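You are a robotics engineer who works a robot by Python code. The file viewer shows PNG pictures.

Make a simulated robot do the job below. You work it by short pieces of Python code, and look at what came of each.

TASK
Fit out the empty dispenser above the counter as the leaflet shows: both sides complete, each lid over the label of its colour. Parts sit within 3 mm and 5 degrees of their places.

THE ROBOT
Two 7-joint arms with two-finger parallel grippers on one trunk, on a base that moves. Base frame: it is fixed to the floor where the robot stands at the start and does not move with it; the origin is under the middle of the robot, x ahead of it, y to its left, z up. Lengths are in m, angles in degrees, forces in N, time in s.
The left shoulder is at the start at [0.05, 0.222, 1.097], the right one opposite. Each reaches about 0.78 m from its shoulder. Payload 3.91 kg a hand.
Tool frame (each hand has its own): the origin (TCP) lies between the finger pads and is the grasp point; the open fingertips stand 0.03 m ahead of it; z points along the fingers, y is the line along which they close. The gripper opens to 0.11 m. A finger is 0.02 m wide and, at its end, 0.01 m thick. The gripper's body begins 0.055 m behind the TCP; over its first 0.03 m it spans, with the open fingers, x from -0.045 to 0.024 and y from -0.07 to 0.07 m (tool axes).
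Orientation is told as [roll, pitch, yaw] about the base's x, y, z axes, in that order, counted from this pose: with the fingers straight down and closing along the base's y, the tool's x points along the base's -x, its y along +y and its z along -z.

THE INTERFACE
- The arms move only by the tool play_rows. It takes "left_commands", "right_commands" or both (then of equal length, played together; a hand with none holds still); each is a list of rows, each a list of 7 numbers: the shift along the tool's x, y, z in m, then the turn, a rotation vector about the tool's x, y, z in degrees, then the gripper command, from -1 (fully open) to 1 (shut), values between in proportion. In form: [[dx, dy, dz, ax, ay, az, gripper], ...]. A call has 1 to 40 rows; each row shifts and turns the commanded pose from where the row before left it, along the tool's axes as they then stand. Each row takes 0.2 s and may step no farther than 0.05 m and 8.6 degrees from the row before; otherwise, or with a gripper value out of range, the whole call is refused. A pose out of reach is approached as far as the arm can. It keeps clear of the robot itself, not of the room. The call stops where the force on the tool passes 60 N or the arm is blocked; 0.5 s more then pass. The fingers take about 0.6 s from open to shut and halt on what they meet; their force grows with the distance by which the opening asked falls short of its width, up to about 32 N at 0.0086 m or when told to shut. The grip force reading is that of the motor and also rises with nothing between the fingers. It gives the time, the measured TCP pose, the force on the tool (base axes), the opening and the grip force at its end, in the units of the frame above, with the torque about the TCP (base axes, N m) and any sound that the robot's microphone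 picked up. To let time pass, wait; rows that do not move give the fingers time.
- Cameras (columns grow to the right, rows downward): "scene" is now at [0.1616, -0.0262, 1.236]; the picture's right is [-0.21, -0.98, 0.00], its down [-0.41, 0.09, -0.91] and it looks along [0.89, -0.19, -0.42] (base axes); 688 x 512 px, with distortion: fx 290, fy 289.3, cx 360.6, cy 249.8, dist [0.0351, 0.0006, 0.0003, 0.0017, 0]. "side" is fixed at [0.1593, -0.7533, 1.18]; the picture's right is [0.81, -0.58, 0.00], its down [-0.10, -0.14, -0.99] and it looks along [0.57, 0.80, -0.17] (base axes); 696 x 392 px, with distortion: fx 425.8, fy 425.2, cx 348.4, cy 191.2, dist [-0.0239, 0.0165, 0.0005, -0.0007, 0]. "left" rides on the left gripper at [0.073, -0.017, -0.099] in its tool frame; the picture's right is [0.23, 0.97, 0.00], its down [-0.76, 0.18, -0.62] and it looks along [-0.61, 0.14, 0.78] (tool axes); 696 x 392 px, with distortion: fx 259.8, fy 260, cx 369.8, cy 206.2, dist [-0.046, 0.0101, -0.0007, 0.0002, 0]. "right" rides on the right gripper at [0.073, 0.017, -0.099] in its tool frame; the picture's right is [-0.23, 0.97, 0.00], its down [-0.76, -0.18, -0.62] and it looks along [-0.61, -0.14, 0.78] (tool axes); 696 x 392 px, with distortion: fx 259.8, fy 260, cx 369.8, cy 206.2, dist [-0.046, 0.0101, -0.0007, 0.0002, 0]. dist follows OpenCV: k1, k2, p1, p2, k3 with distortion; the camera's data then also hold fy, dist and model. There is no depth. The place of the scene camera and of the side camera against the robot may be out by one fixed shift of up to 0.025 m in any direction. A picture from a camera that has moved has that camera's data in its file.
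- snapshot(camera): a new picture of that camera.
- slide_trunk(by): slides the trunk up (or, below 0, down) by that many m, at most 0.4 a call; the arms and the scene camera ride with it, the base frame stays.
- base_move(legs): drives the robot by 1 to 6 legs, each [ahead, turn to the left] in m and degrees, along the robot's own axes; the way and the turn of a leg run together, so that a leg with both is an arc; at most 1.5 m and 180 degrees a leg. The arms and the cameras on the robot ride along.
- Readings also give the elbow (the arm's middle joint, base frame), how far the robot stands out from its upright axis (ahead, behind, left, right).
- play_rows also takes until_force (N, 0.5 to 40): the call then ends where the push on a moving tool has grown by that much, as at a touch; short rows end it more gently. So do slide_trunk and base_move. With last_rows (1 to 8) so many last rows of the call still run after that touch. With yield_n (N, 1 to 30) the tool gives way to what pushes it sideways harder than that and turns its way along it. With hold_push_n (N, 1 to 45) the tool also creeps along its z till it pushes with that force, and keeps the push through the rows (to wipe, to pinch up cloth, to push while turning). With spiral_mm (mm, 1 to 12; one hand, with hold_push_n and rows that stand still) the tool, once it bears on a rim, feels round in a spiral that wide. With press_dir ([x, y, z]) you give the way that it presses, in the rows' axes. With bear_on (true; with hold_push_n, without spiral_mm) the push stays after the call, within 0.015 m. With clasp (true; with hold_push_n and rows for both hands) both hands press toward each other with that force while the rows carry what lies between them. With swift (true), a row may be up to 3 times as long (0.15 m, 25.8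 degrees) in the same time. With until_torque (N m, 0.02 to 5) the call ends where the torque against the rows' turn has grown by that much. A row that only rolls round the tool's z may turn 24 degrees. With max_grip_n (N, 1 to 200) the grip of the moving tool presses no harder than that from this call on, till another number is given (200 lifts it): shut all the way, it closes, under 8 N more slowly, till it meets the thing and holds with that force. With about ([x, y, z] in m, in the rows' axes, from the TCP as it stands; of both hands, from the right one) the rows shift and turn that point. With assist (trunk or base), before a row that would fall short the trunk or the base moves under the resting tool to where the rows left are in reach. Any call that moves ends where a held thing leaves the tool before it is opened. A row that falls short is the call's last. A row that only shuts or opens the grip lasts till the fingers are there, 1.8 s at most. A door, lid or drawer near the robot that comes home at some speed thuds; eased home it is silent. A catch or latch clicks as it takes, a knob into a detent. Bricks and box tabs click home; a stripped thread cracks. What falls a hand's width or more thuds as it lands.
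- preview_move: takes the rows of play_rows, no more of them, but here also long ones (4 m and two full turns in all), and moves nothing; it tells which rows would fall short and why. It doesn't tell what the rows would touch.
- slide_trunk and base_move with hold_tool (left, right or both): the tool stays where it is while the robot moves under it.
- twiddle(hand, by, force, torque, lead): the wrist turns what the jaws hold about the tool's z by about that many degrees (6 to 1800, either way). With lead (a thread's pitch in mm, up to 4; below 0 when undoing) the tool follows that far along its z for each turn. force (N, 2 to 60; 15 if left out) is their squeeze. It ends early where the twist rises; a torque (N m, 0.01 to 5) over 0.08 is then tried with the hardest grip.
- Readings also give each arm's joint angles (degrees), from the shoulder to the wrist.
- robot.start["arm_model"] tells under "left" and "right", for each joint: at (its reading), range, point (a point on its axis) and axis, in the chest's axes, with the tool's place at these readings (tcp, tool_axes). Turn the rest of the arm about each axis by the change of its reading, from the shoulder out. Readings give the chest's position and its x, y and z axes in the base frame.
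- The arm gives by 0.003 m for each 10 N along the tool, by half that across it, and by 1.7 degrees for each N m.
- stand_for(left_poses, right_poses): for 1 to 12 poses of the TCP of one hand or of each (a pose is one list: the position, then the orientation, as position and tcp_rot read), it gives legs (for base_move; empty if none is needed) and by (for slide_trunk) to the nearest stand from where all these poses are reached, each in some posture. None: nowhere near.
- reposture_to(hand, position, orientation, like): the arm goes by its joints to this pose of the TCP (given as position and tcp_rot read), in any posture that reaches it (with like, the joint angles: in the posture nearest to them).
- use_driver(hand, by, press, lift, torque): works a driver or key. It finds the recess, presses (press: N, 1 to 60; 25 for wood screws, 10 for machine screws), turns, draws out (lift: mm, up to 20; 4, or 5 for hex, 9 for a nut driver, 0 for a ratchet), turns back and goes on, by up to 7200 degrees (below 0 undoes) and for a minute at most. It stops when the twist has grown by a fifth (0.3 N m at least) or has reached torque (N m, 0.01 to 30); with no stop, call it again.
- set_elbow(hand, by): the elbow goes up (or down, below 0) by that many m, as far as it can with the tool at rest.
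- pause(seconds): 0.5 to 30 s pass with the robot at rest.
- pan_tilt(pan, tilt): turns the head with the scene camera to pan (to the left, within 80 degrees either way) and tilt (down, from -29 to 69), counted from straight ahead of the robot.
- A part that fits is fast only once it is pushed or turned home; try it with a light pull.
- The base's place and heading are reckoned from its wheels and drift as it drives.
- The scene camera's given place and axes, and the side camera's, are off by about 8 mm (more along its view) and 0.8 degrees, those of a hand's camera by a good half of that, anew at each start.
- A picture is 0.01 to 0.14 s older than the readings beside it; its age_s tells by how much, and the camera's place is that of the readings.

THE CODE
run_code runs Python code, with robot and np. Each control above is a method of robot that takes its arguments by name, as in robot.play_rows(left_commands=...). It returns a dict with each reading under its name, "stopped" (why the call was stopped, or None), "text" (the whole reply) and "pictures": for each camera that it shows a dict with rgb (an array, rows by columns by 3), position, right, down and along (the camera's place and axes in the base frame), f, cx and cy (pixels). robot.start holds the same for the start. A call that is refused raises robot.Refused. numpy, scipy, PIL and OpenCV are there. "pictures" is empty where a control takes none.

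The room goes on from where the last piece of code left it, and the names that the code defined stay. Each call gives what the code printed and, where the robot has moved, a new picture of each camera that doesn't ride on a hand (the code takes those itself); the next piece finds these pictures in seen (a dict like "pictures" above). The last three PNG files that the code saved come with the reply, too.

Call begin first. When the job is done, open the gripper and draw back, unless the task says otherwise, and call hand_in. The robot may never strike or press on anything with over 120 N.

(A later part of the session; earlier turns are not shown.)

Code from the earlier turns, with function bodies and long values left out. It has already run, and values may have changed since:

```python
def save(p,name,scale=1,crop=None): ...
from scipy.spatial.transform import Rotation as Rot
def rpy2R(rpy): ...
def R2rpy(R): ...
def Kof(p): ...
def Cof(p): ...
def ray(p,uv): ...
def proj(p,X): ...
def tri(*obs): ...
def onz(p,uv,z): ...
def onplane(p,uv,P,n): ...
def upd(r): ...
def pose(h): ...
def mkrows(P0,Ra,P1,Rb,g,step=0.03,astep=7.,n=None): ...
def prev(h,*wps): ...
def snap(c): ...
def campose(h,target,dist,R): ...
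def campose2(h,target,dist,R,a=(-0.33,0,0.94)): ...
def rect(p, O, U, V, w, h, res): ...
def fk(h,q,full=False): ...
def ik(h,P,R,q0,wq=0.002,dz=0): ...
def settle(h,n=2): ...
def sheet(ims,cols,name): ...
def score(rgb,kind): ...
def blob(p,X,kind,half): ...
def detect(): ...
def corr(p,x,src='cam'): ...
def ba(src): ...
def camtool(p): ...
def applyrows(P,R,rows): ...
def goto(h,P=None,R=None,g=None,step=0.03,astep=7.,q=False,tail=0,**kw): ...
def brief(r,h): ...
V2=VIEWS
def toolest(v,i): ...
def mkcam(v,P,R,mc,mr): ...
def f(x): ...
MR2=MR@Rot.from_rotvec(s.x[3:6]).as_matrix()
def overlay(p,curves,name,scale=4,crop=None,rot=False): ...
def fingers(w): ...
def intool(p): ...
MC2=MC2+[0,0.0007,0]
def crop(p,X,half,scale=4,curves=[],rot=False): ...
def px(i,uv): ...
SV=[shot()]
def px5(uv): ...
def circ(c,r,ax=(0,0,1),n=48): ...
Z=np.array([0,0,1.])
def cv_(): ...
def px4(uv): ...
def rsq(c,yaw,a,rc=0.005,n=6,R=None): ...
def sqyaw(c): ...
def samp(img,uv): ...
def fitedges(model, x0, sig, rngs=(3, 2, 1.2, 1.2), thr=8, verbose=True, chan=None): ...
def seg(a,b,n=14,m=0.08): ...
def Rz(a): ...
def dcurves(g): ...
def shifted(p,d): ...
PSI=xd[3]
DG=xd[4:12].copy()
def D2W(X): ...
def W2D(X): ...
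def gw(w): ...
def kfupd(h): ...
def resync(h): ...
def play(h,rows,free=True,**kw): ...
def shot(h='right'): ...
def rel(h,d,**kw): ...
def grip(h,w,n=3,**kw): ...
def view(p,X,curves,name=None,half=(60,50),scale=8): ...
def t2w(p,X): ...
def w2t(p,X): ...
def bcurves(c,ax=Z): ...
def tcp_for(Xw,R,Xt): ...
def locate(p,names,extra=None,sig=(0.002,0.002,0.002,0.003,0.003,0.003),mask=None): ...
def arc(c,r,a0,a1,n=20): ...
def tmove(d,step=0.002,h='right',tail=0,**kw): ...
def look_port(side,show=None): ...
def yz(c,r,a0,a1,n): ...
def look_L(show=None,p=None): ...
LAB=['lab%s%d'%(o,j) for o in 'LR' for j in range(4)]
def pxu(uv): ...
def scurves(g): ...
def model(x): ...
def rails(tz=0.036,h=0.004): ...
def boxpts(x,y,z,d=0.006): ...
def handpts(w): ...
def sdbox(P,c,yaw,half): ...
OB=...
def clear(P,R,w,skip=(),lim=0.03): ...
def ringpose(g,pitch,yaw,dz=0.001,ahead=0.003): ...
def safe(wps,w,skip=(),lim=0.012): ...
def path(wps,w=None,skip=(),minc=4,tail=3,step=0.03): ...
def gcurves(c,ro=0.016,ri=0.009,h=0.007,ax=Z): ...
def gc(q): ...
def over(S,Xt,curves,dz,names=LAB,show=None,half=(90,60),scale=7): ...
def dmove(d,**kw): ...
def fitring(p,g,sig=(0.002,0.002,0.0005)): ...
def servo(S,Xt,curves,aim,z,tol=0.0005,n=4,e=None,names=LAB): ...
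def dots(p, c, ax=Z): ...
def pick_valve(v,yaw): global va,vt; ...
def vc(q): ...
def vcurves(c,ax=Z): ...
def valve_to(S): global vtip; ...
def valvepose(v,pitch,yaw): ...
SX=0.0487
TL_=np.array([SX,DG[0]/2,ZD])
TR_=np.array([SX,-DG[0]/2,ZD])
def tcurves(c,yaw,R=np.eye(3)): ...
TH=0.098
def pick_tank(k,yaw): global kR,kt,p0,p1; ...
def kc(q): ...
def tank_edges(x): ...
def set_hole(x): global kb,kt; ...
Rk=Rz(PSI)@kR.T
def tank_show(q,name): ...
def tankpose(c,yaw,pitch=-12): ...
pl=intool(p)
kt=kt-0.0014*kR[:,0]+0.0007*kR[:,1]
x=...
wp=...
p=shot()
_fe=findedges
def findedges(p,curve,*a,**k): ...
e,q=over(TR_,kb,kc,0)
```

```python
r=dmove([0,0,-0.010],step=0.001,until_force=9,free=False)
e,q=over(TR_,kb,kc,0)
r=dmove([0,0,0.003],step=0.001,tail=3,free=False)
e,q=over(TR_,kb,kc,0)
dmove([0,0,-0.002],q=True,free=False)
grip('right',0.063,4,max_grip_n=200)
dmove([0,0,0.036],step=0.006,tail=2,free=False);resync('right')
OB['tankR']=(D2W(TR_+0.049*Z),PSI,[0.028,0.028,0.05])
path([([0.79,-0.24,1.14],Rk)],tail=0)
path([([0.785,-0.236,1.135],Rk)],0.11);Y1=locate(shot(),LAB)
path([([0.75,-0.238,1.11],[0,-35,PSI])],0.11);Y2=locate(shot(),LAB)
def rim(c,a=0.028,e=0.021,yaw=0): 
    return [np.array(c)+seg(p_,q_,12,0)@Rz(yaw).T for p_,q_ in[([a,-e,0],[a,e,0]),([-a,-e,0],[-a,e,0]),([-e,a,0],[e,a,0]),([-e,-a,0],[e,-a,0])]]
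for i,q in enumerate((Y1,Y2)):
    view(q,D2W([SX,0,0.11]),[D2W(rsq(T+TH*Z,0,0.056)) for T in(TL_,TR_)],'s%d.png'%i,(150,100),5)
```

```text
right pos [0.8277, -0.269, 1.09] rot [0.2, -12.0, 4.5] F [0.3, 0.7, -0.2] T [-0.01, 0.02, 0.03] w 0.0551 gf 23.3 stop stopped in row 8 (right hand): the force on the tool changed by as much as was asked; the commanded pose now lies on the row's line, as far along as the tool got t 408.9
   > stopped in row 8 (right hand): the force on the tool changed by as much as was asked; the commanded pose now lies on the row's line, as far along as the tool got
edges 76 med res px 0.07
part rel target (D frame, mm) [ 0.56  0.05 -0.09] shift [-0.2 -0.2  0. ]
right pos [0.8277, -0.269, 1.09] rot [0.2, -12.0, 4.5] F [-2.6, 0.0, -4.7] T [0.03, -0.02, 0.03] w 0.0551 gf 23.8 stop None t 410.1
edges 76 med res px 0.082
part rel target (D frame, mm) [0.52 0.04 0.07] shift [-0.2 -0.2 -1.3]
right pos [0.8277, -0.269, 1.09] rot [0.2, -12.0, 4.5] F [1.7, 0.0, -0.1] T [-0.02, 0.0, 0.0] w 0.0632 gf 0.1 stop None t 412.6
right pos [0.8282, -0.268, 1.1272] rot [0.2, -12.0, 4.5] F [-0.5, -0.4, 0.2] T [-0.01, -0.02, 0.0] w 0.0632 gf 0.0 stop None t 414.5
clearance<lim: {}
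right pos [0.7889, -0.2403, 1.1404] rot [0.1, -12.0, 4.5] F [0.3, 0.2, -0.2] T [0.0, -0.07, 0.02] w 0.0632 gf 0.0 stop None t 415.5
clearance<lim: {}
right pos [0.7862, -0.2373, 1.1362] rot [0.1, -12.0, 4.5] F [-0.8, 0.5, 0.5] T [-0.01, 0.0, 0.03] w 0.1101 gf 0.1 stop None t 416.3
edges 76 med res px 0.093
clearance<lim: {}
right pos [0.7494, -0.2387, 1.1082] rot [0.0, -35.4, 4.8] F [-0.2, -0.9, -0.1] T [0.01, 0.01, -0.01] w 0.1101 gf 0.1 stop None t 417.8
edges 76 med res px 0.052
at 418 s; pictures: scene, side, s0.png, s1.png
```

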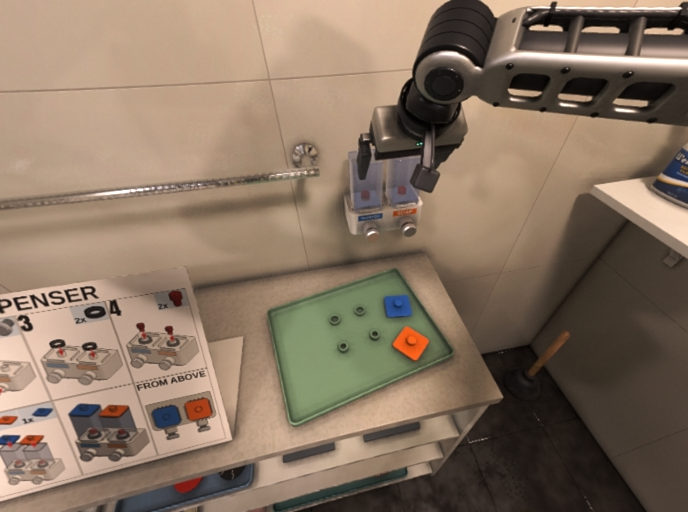

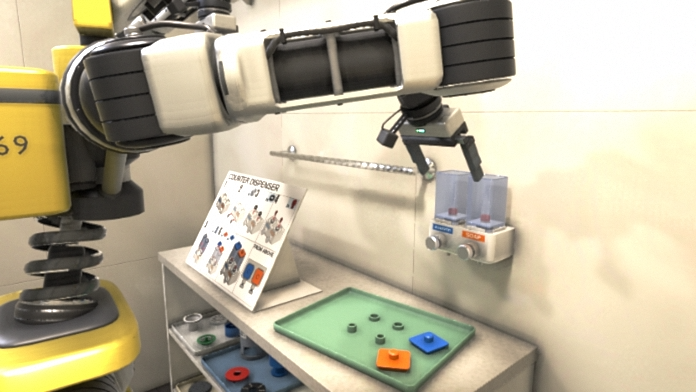

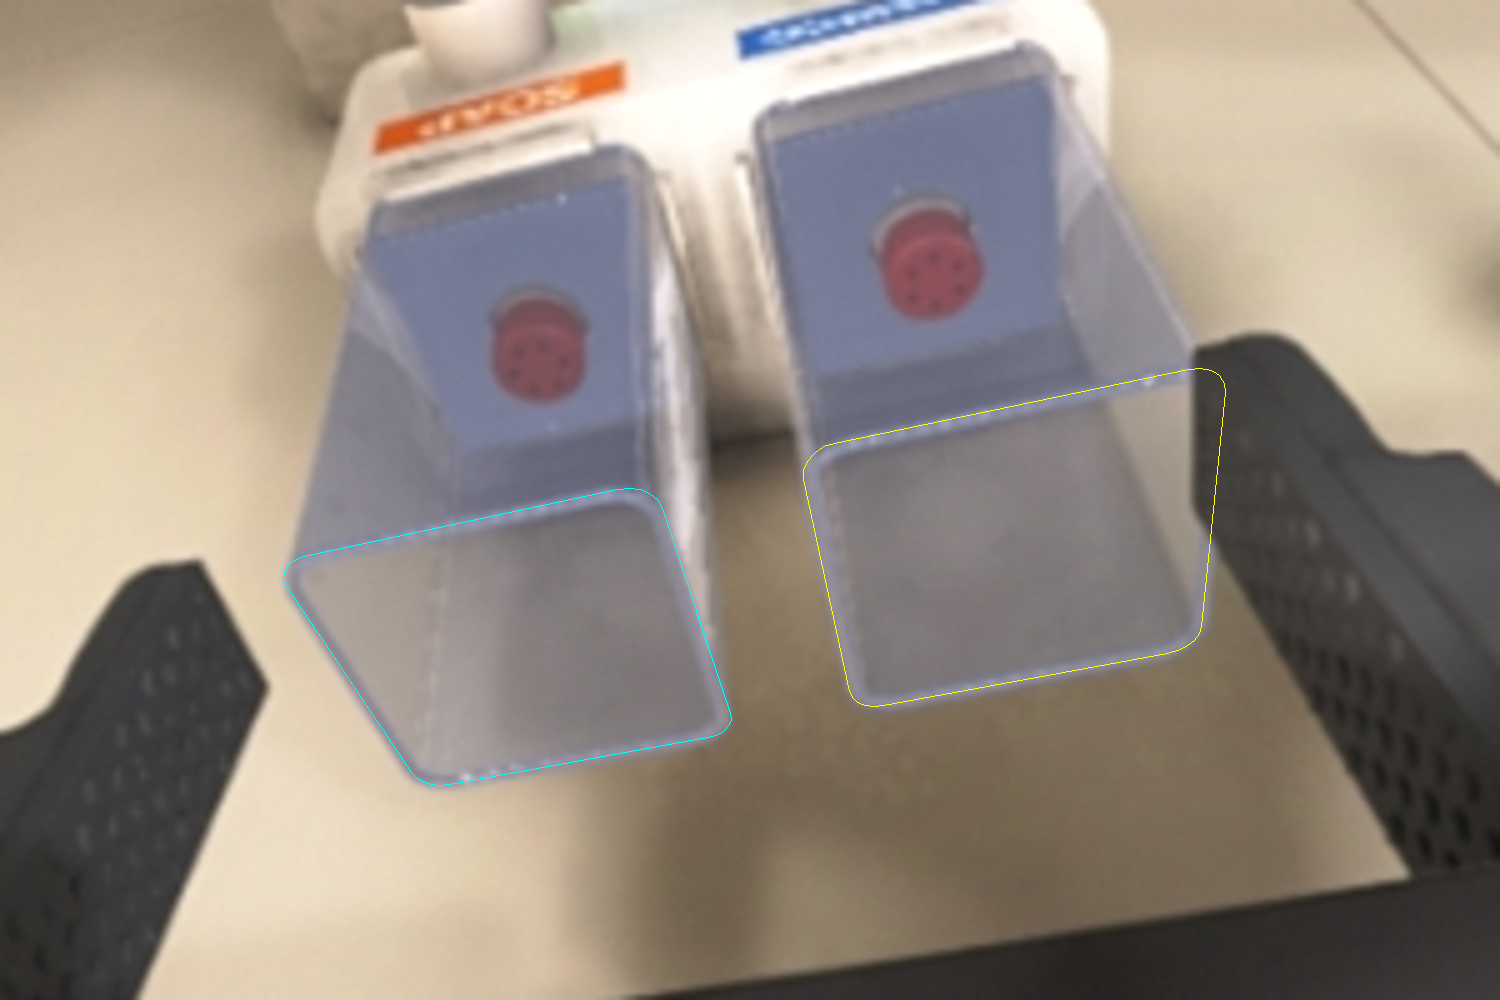

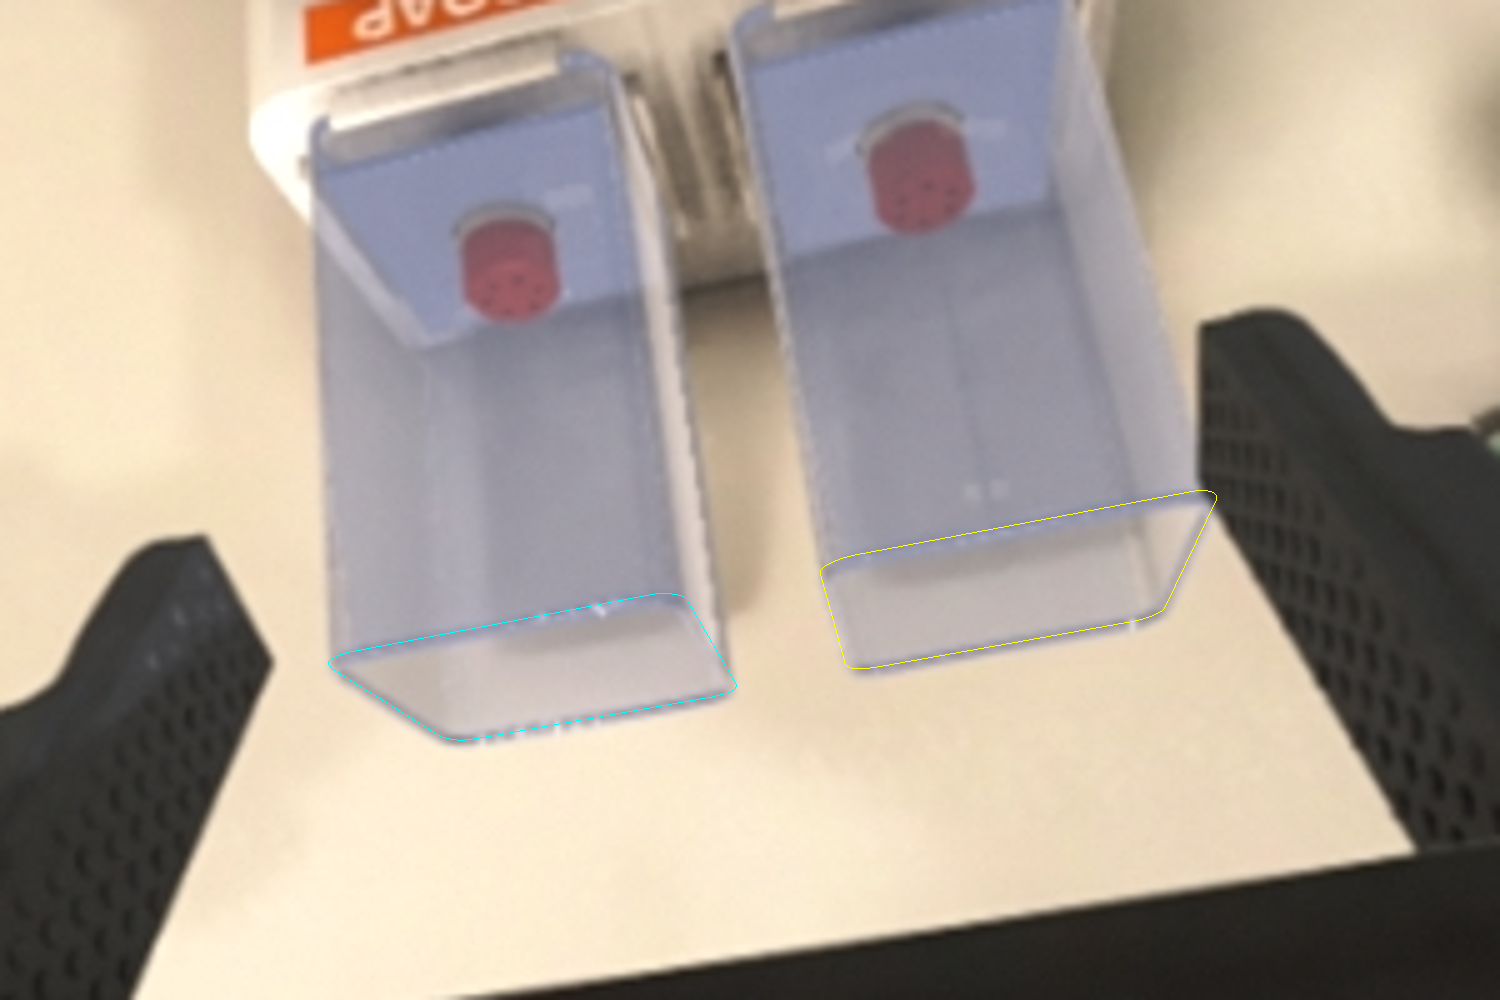

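```python
def lid_edges(c,yaw,a,cam,th=0.003,R=None,e=0.02):
    Rm=Rz(yaw) if R is None else R@Rz(yaw);camL=(np.array(cam)-c)@Rm;out=[]
    for n in([1,0],[-1,0],[0,1],[0,-1]):
        n=np.array(n,float);t=np.array([-n[1],n[0]])
        z=-th if camL[:2]@n>a else 0
        out.append(np.array(c)+seg([*(a*n-e*t),z],[*(a*n+e*t),z],12,0)@Rm.T)
    return out
LID={}
for k,c0,y0,ch,vs in[('bl',[0.7123,-0.25,0.775],-3,(0,-1,1),[SV[2]]+[V2[i] for i in(0,3,4,9,11)]),('or',[0.6202,-0.2559,0.775],43,(1,-1,0),[V2[i] for i in(0,1,2,3,4,6,10,11)])]:
    vs=[v if v is SV[2] else mkcam(v,*toolest(v,12),MC2,MR2) for v in vs]
    def model(x): return [(shifted(v,np.r_[x[5+3*i:8+3*i],0,0,0]),c,ch) for i,v in enumerate(vs) for c in lid_edges(x[:3],x[3],x[4],v['position'])]
    x=fitedges(model,np.r_[c0,y0,0.028,np.zeros(3*len(vs))],np.r_[0.002,0.002,0.001,5,0.001,[0.0006]*(3*len(vs))],rngs=(4,2,1.5));print(k,x[:5]);LID[k]=(x[:3],x[3]);LA=x[4]
def lcurves(c,yaw,R=np.eye(3)):
    ax=R[:,2];return [rsq(c,yaw,0.0565,R=R),rsq(c-0.003*ax,yaw,0.0565,R=R),rsq(c-0.011*ax,yaw,0.051,0.004,R=R),circ(c+0.012*ax,0.009,ax),circ(c,0.009,ax)]
view(SV[1],LID['bl'][0],lcurves(*LID['bl']),'s0.png',(60,40),10)
view(SV[0],LID['bl'][0],lcurves(*LID['bl']),'s1.png',(60,40),10)
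```

```text
edges 288 med res px 0.085
bl [ 0.7133 -0.2491  0.7744 -3.5582  0.028 ]
edges 383 med res px 0.107
or [ 0.6199 -0.2551  0.7759 45.2607  0.0282]
at 418 s; pictures: s0.png, s1.png
```

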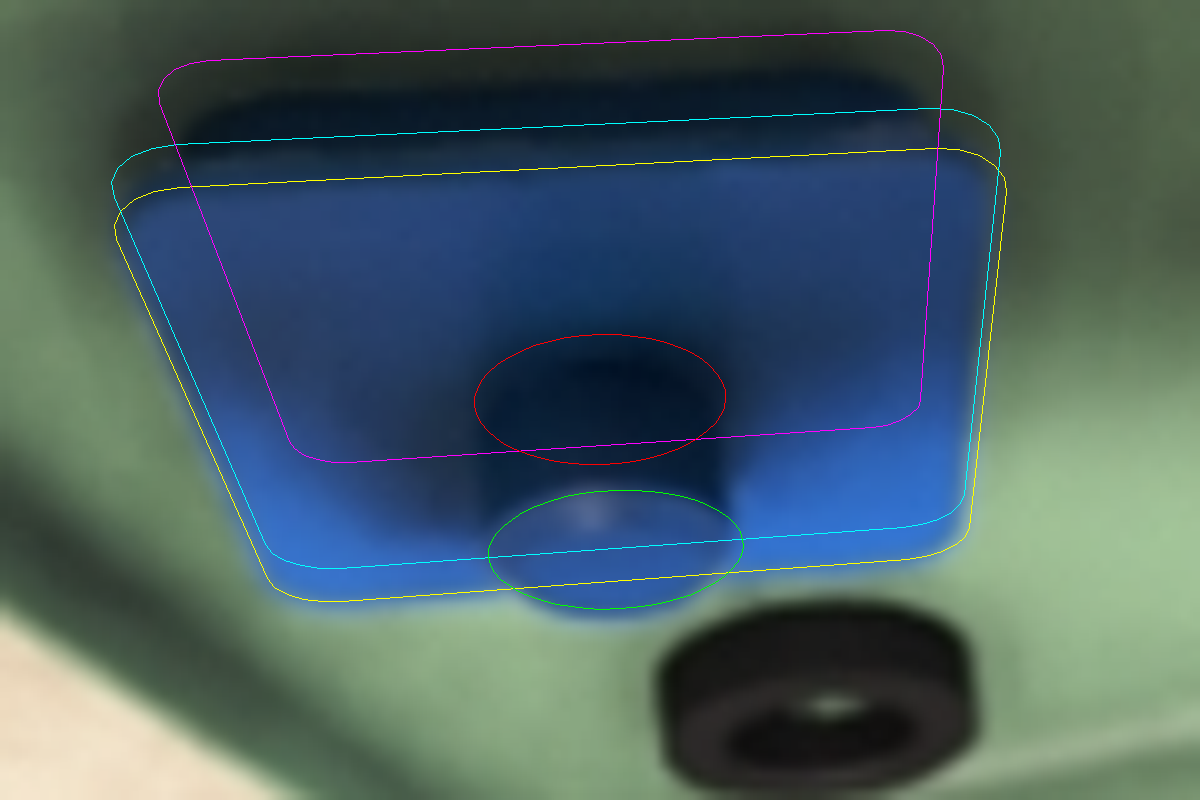

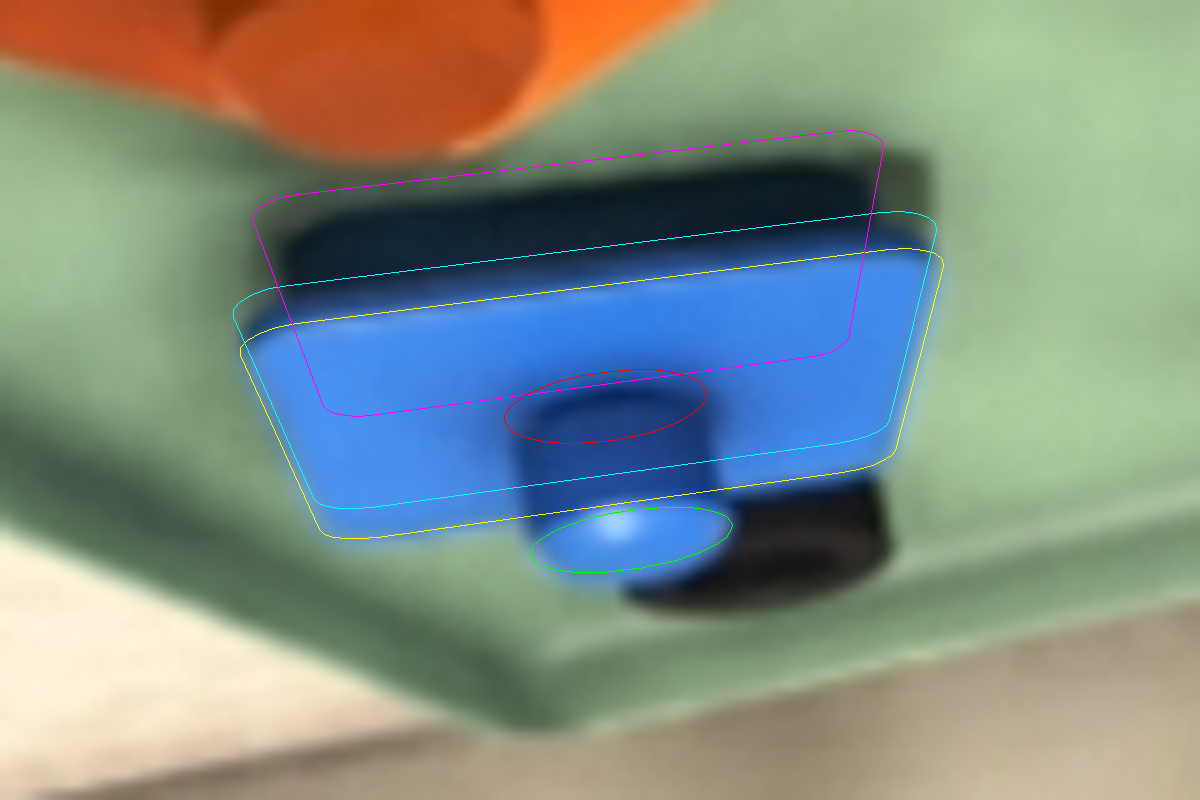

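```python
def lcurves(c,yaw,R=np.eye(3)):
    ax=R[:,2];return [rsq(c,yaw,0.056,R=R),rsq(c-0.0025*ax,yaw,0.056,R=R),circ(c+0.012*ax,0.009,ax)]
def lidpose(c,yaw,pitch=-12):
    R=rpy2R([0,pitch,yaw]);return tcp_for(np.array(c)+0.0015*Z-0.007*Rz(yaw)[:,0],R,[0.01,0,0.03]),R
def fitlid(p,c,yaw,ch,sides=(0,1,2,3),sz=0.0003):
    def model(x): return [(p,cv,ch) for j,cv in enumerate(lid_edges(x[:3],x[3],0.028,p['position'],0.0025)) if j in sides]
    x=fitedges(model,np.r_[c,yaw],[0.002,0.002,sz,3],rngs=(3,2,1.2));return x[:3],x[3]
CH={'bl':(0,-1,1),'or':(1,-1,0)}
for k in LID: LID[k][0][2]=0.775
Pl_,Rl_=lidpose(*LID['bl']);print(clear(Pl_,Rl_,0.032,('lidB','tray')))
path([([0.68,-0.25,1.08],Rk),([0.67,-0.25,0.90],Rl_),(Pl_+0.035*Z,Rl_)],0.032)
p=shot();c,y=fitlid(p,*LID['bl'],CH['bl']);print(c,y)
view(p,c,lcurves(c,y),'s0.png',(90,70),7)
```

```text
[(27, 'body', 'btnL')]
clearance<lim: {}
right pos [0.7093, -0.2488, 0.8423] rot [-0.3, -11.9, -3.5] F [0.6, 0.1, 0.8] T [0.03, 0.0, 0.0] w 0.0323 gf 0.0 stop None t 422.2
edges 46 med res px 0.101
[ 0.7129 -0.2487  0.7744] -3.646234304302603
at 422 s; pictures: scene, side, s0.png
```

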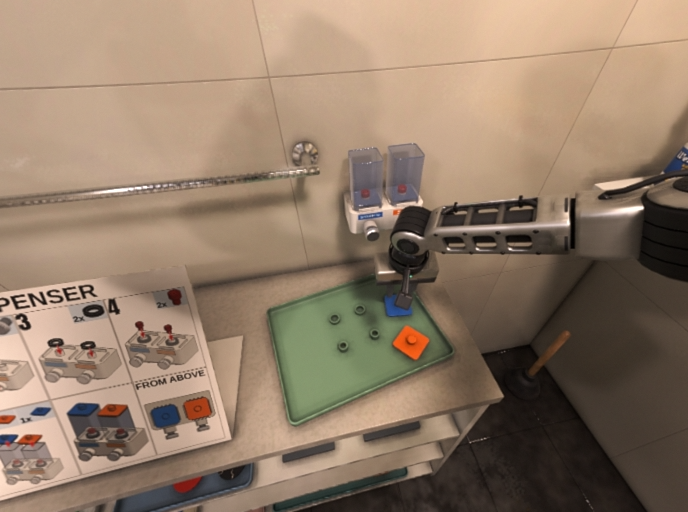

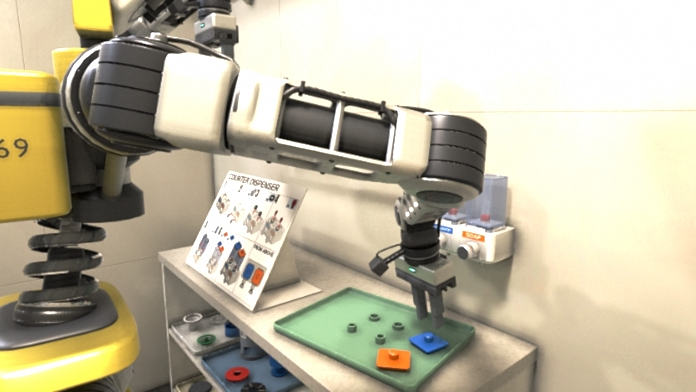

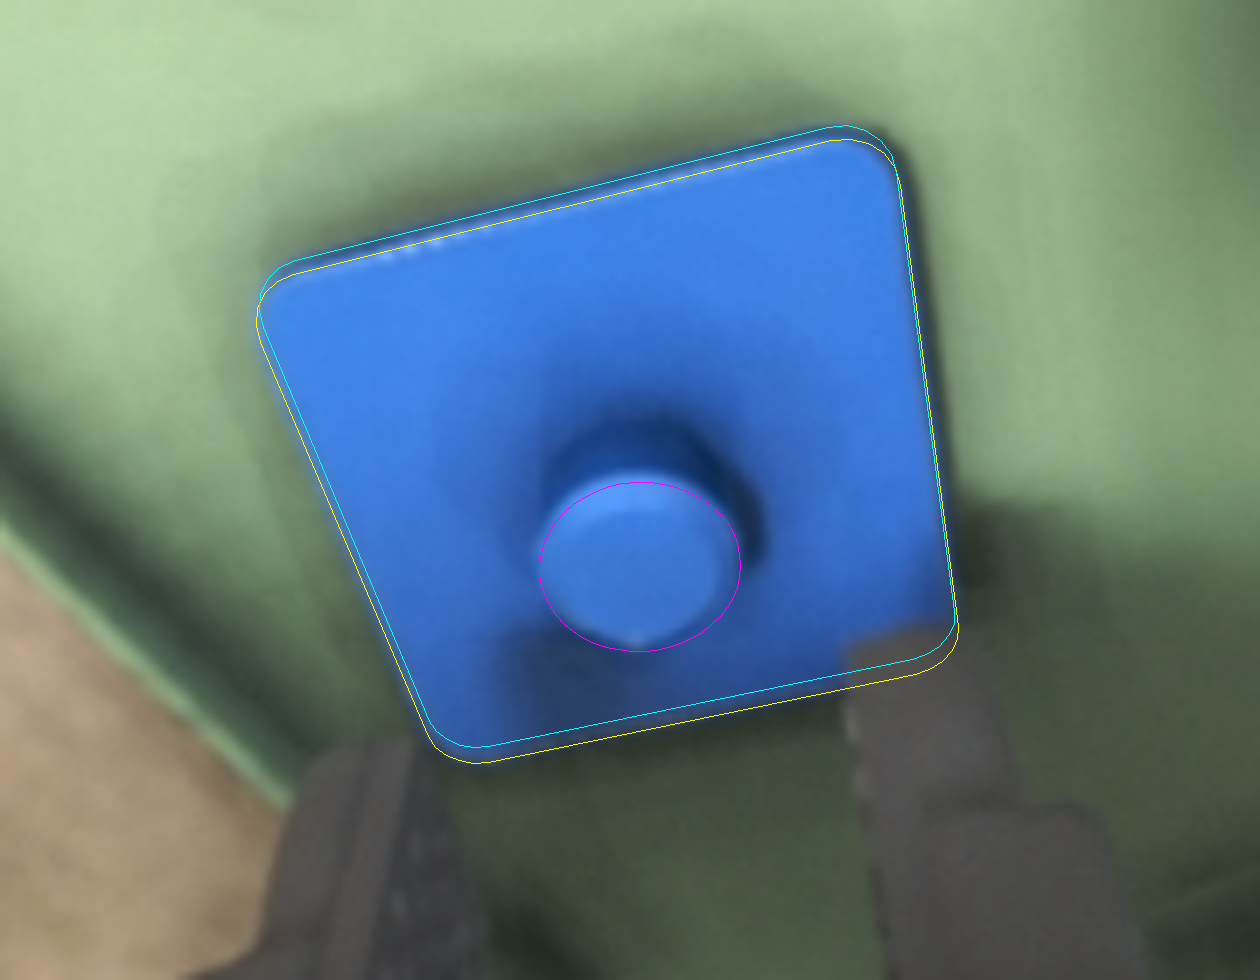

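```python
def lid_inhand(p,k):
    global lt,lR
    pl=intool(p)
    def edges(x):
        R=lR@Rz(x[3]);c=lt+lR@x[:3];a=0.028
        def T(P): return c+np.array(P)@R.T
        return [T(seg([-a,-0.02,-0.0025],[-a,0.02,-0.0025],16,0)),T(seg([-0.021,a,0],[-0.004,a,0],8,0)),T(seg([-0.021,-a,0],[0.0,-a,0],8,0)),T(seg([a,-0.005,0],[a,0.005,0],5,0))]
    x=fitedges(lambda x:[(pl,c,CH[k]) for c in edges(x)],np.zeros(4),[0.002,0.002,0.0004,3],rngs=(2.5,1.5,1.2));print('lid in hand change',x*[1000,1000,1000,1])
    lt=lt+lR@x[:3];lR=lR@Rz(x[3])
def lc(q): return [t2w(q,c) for c in lcurves(lt,0,lR)]
def pick_lid(k,c,y):
    global lt,lR
    c=np.array([c[0],c[1],0.7748])
    P,R=lidpose(c,y)
    r=goto('right',P,R,step=0.004,tail=3,until_force=3);assert not r['stopped']
    p0=shot()
    grip('right',0.023,2);grip('right',0.0,5,max_grip_n=200)
    p1=shot();lt=w2t(p1,c);lR=p1['tool'][1].T@Rz(y);lid_inhand(p1,k)
    rel('right',[0,0,0.025],step=0.005,tail=2)
    p=shot();lid_inhand(p,k);print(lt)
    sheet([view(q,t2w(q,lt),lc(q),None,(70,65),5) for q in(p1,p)],2,'s0.png')
pick_lid('bl',c,y)
```

```text
right pos [0.7085, -0.2492, 0.8071] rot [-0.3, -11.9, -3.5] F [-0.5, 0.1, 0.9] T [-0.03, 0.03, -0.01] w 0.0323 gf 0.2 stop None t 424.8
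right pos [0.7087, -0.2496, 0.8073] rot [0.1, -12.0, -3.5] F [-0.2, -0.1, 0.3] T [0.02, 0.0, 0.01] w 0.0232 gf 0.0 stop None t 425.6
right pos [0.7088, -0.249, 0.8073] rot [0.1, -12.0, -3.5] F [-1.1, -0.2, 0.4] T [-0.01, -0.02, -0.03] w 0.0166 gf 32.0 stop None t 427.0
edges 36 med res px 0.089
lid in hand change [-0.649   0.1972 -0.6215  0.2316]
right pos [0.7105, -0.2493, 0.8331] rot [0.1, -12.0, -3.5] F [0.5, 0.2, 0.4] T [0.01, 0.03, -0.01] w 0.0166 gf 31.9 stop None t 428.7
edges 36 med res px 0.076
lid in hand change [-0.1743 -0.046  -0.0056 -0.0692]
[0.0039 0.0003 0.0332]
at 429 s; pictures: scene, side, s0.png
```

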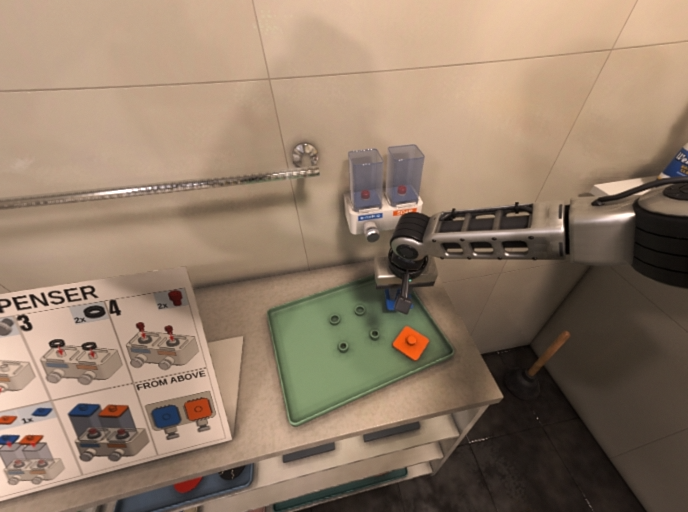

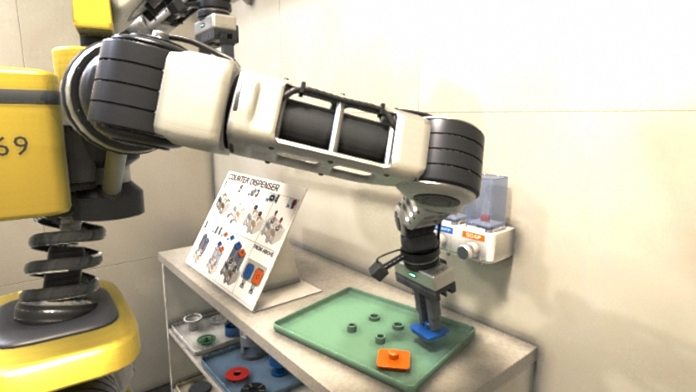

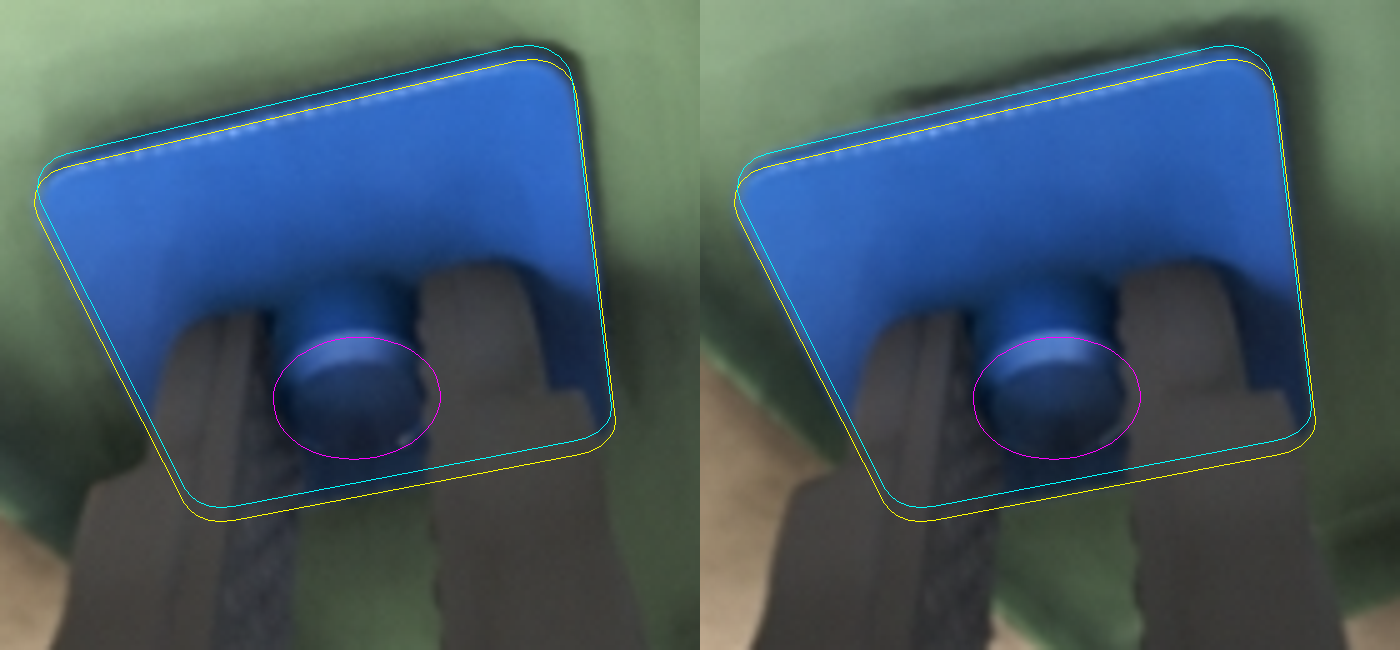

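```python
del OB['lidB']
LL=np.array([0.049,DG[0]/2,0.137]);LR=np.array([0.049,-DG[0]/2,0.137])
Rl0=Rz(PSI)@lR.T;print(R2rpy(Rl0))
wp=[([0.67,-0.24,0.90],Rl0),([0.68,-0.21,1.14],Rl0),(tcp_for(D2W(LL+[-0.04,0,0.028]),Rl0,lt),Rl0),(tcp_for(D2W(LL+[0,0,0.016]),Rl0,lt),Rl0)]
prev('right',*wp)
r=path(wp,step=0.025);print(r['right_joint angles'])
p=shot()
def tops(): return [D2W(rsq(T-0.0025*Z,0,0.056)) for T in(LL,LR)]
overlay(p,[D2W(c) for k,c in dcurves(DG).items() if k in LAB]+lc(p)+tops(),'s0.png',5,(170,0,460,240))
```

```text
[  0.0369 -11.9819   4.5212]
every row is in reach
clearance<lim: {}
right pos [0.8275, -0.1941, 1.1292] rot [0.1, -12.1, 4.4] F [-0.8, -0.2, -0.4] T [0.0, 0.0, -0.03] w 0.0166 gf 32.1 stop None t 434.9
[101.2, 8.9, -90.7, 39.5, 90.7, -88.5, 28.2]
at 435 s; pictures: scene, side, s0.png
```

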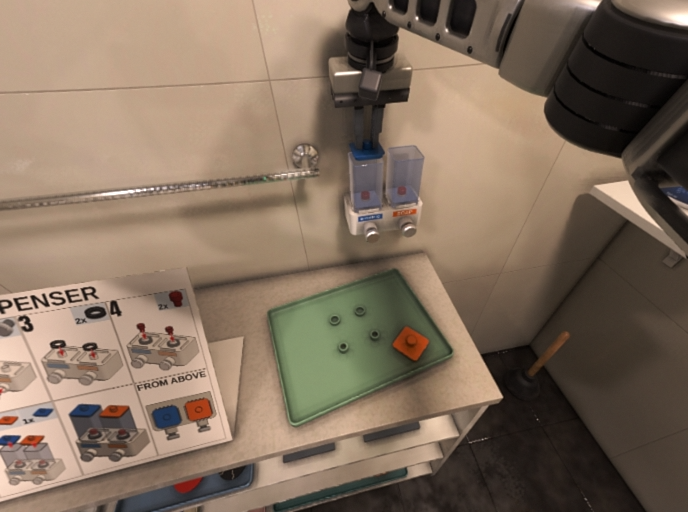

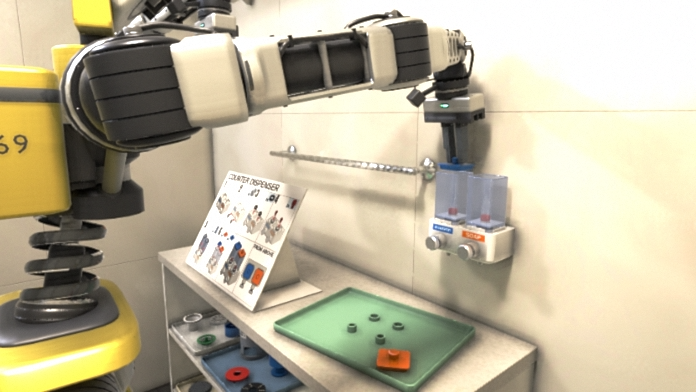

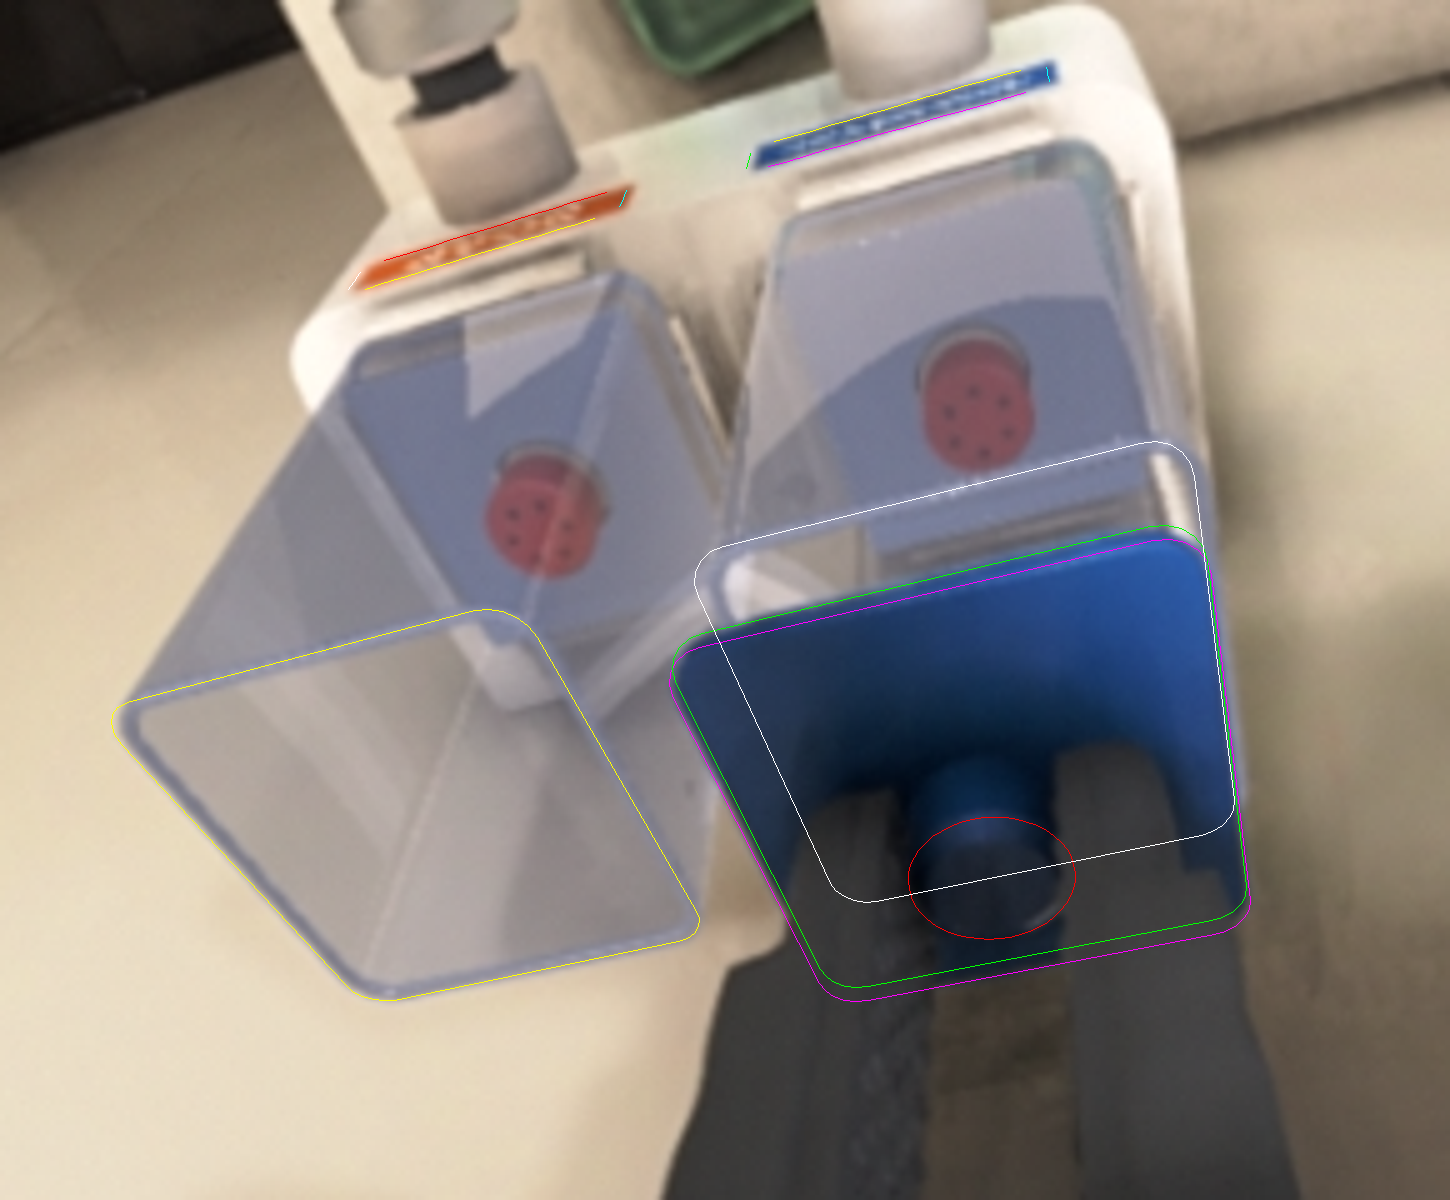

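```python
def lid_show(q,name,T):
    print('lid rot in D',Rot.from_matrix(Rz(-PSI)@q['tool'][1]@lR).as_euler('xyz',degrees=True).round(2))
    view(q,D2W(T),lc(q)+tops(),name,(80,70),8)
e,q=over(LL,lt,lc,0);lid_show(q,'s0.png',LL)
e=servo(LL,lt,lc,(0.0,0.0003),0.0105,tol=0.0006,e=e)
e,q=over(LL,lt,lc,0);lid_show(q,'s1.png',LL)
```

```text
edges 74 med res px 0.095
part rel target (D frame, mm) [ 0.61 -2.31 15.04] shift [-0.  -1.3 -0.2]
lid rot in D [ 0.01 -0.15 -0.07]
edges 75 med res px 0.105
part rel target (D frame, mm) [-0.45  1.07 10.76] shift [-0.5 -0.7 -0.3]
edges 75 med res px 0.101
part rel target (D frame, mm) [-0.44  1.27 10.76] shift [-0.7 -0.3 -0.2]
edges 75 med res px 0.089
part rel target (D frame, mm) [0.31 0.12 9.71] shift [-0.4 -0.8 -0.8]
edges 75 med res px 0.094
part rel target (D frame, mm) [0.34 0.07 9.56] shift [-0.4 -0.9 -1. ]
lid rot in D [-0.04 -0.09 -0.13]
at 438 s; pictures: scene, side, s0.png, s1.png
```

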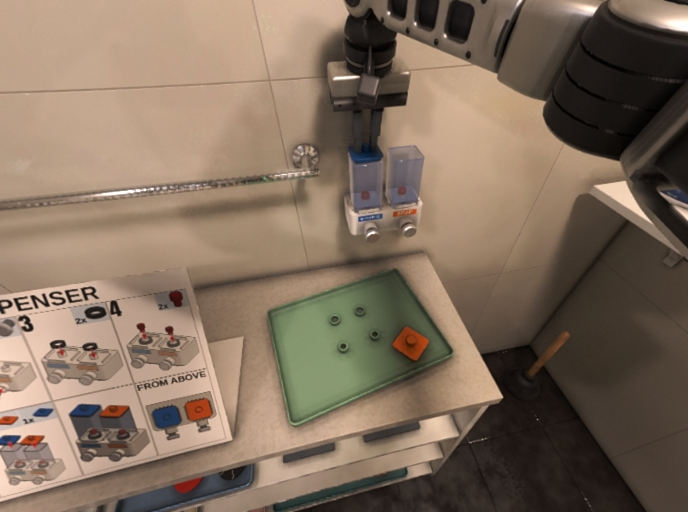

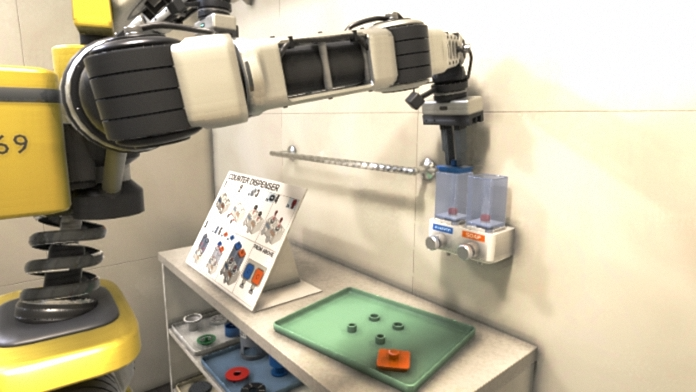

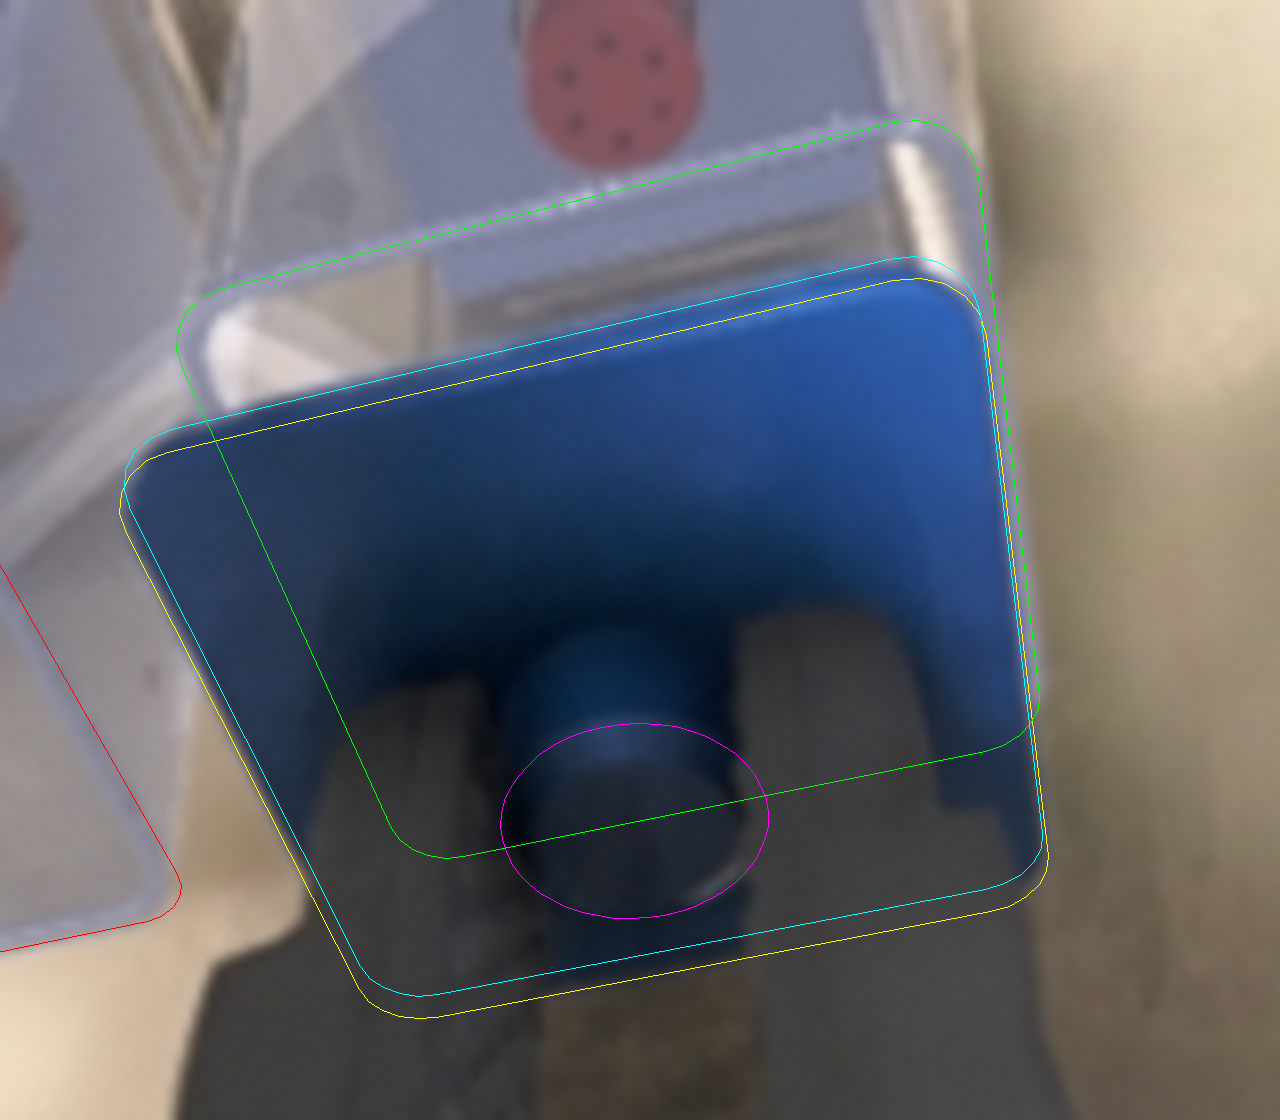

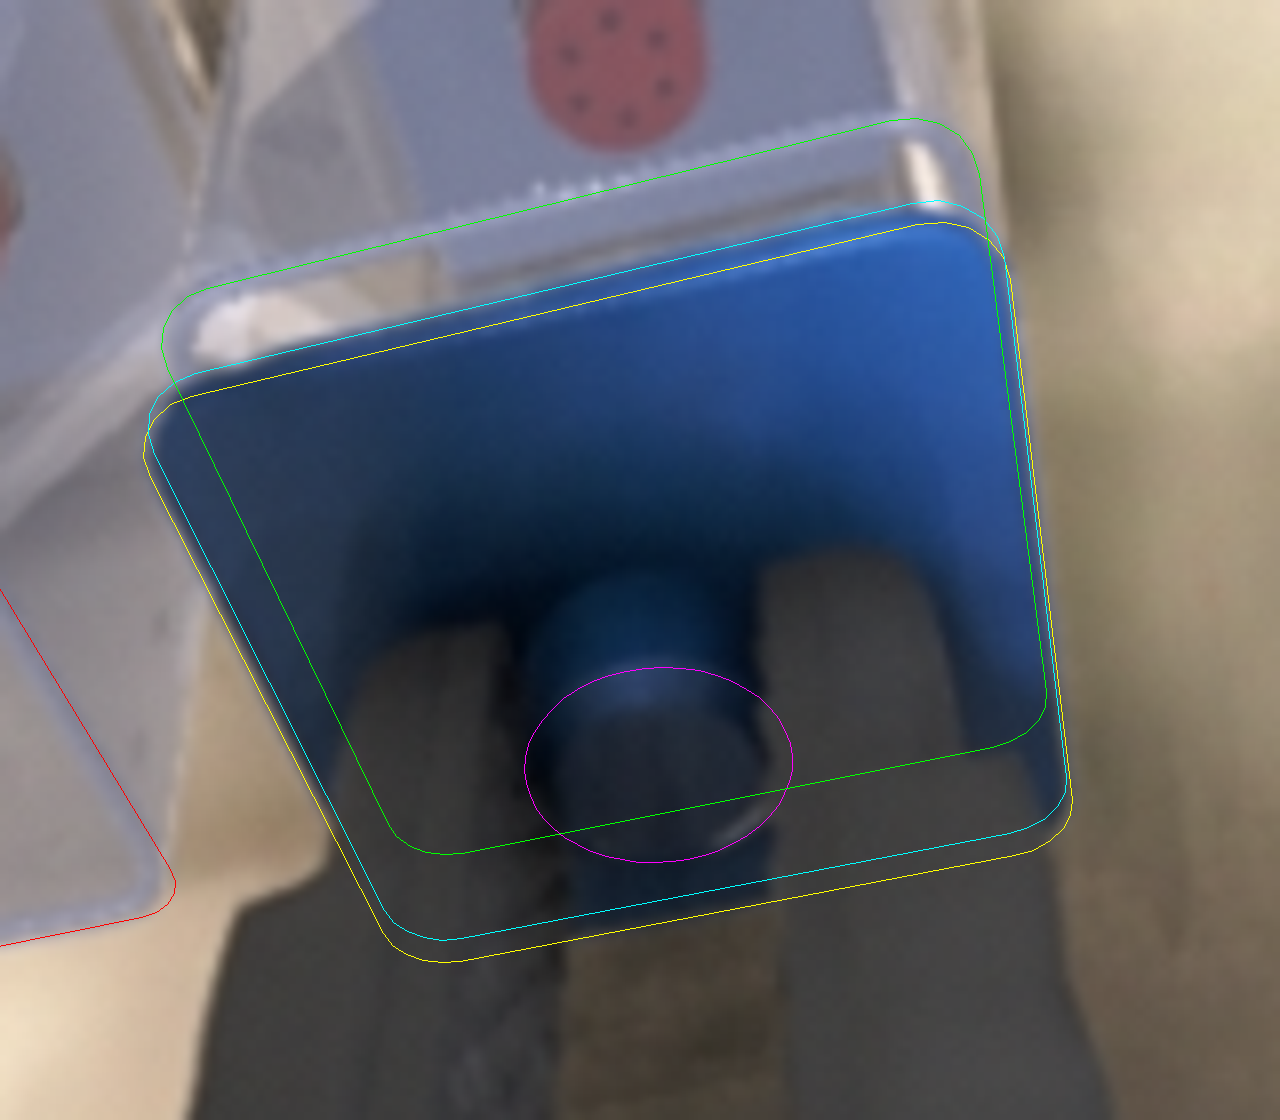

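```python
dmove([-0.0005,0.0001,0],q=True,tail=1)
r=dmove([0,0,-0.018],step=0.001,until_force=6,free=False)
e,q=over(LL,lt,lc,0);lid_show(q,'s1.png',LL)
```

```text
right pos [0.8263, -0.1911, 1.1153] rot [0.1, -12.1, 4.5] F [-0.3, -0.4, 0.6] T [0.0, -0.04, -0.03] w 0.0166 gf 31.8 stop stopped in row 15 (right hand): the force on the tool changed by as much as was asked; the commanded pose now lies on the row's line, as far along as the tool got t 441.8
   > stopped in row 15 (right hand): the force on the tool changed by as much as was asked; the commanded pose now lies on the row's line, as far along as the tool got
edges 76 med res px 0.082
part rel target (D frame, mm) [-0.66  0.34  0.59] shift [-0.8 -0.9 -0.3]
lid rot in D [ 0.01 -0.13 -0.06]
at 442 s; pictures: scene, side, s1.png
```

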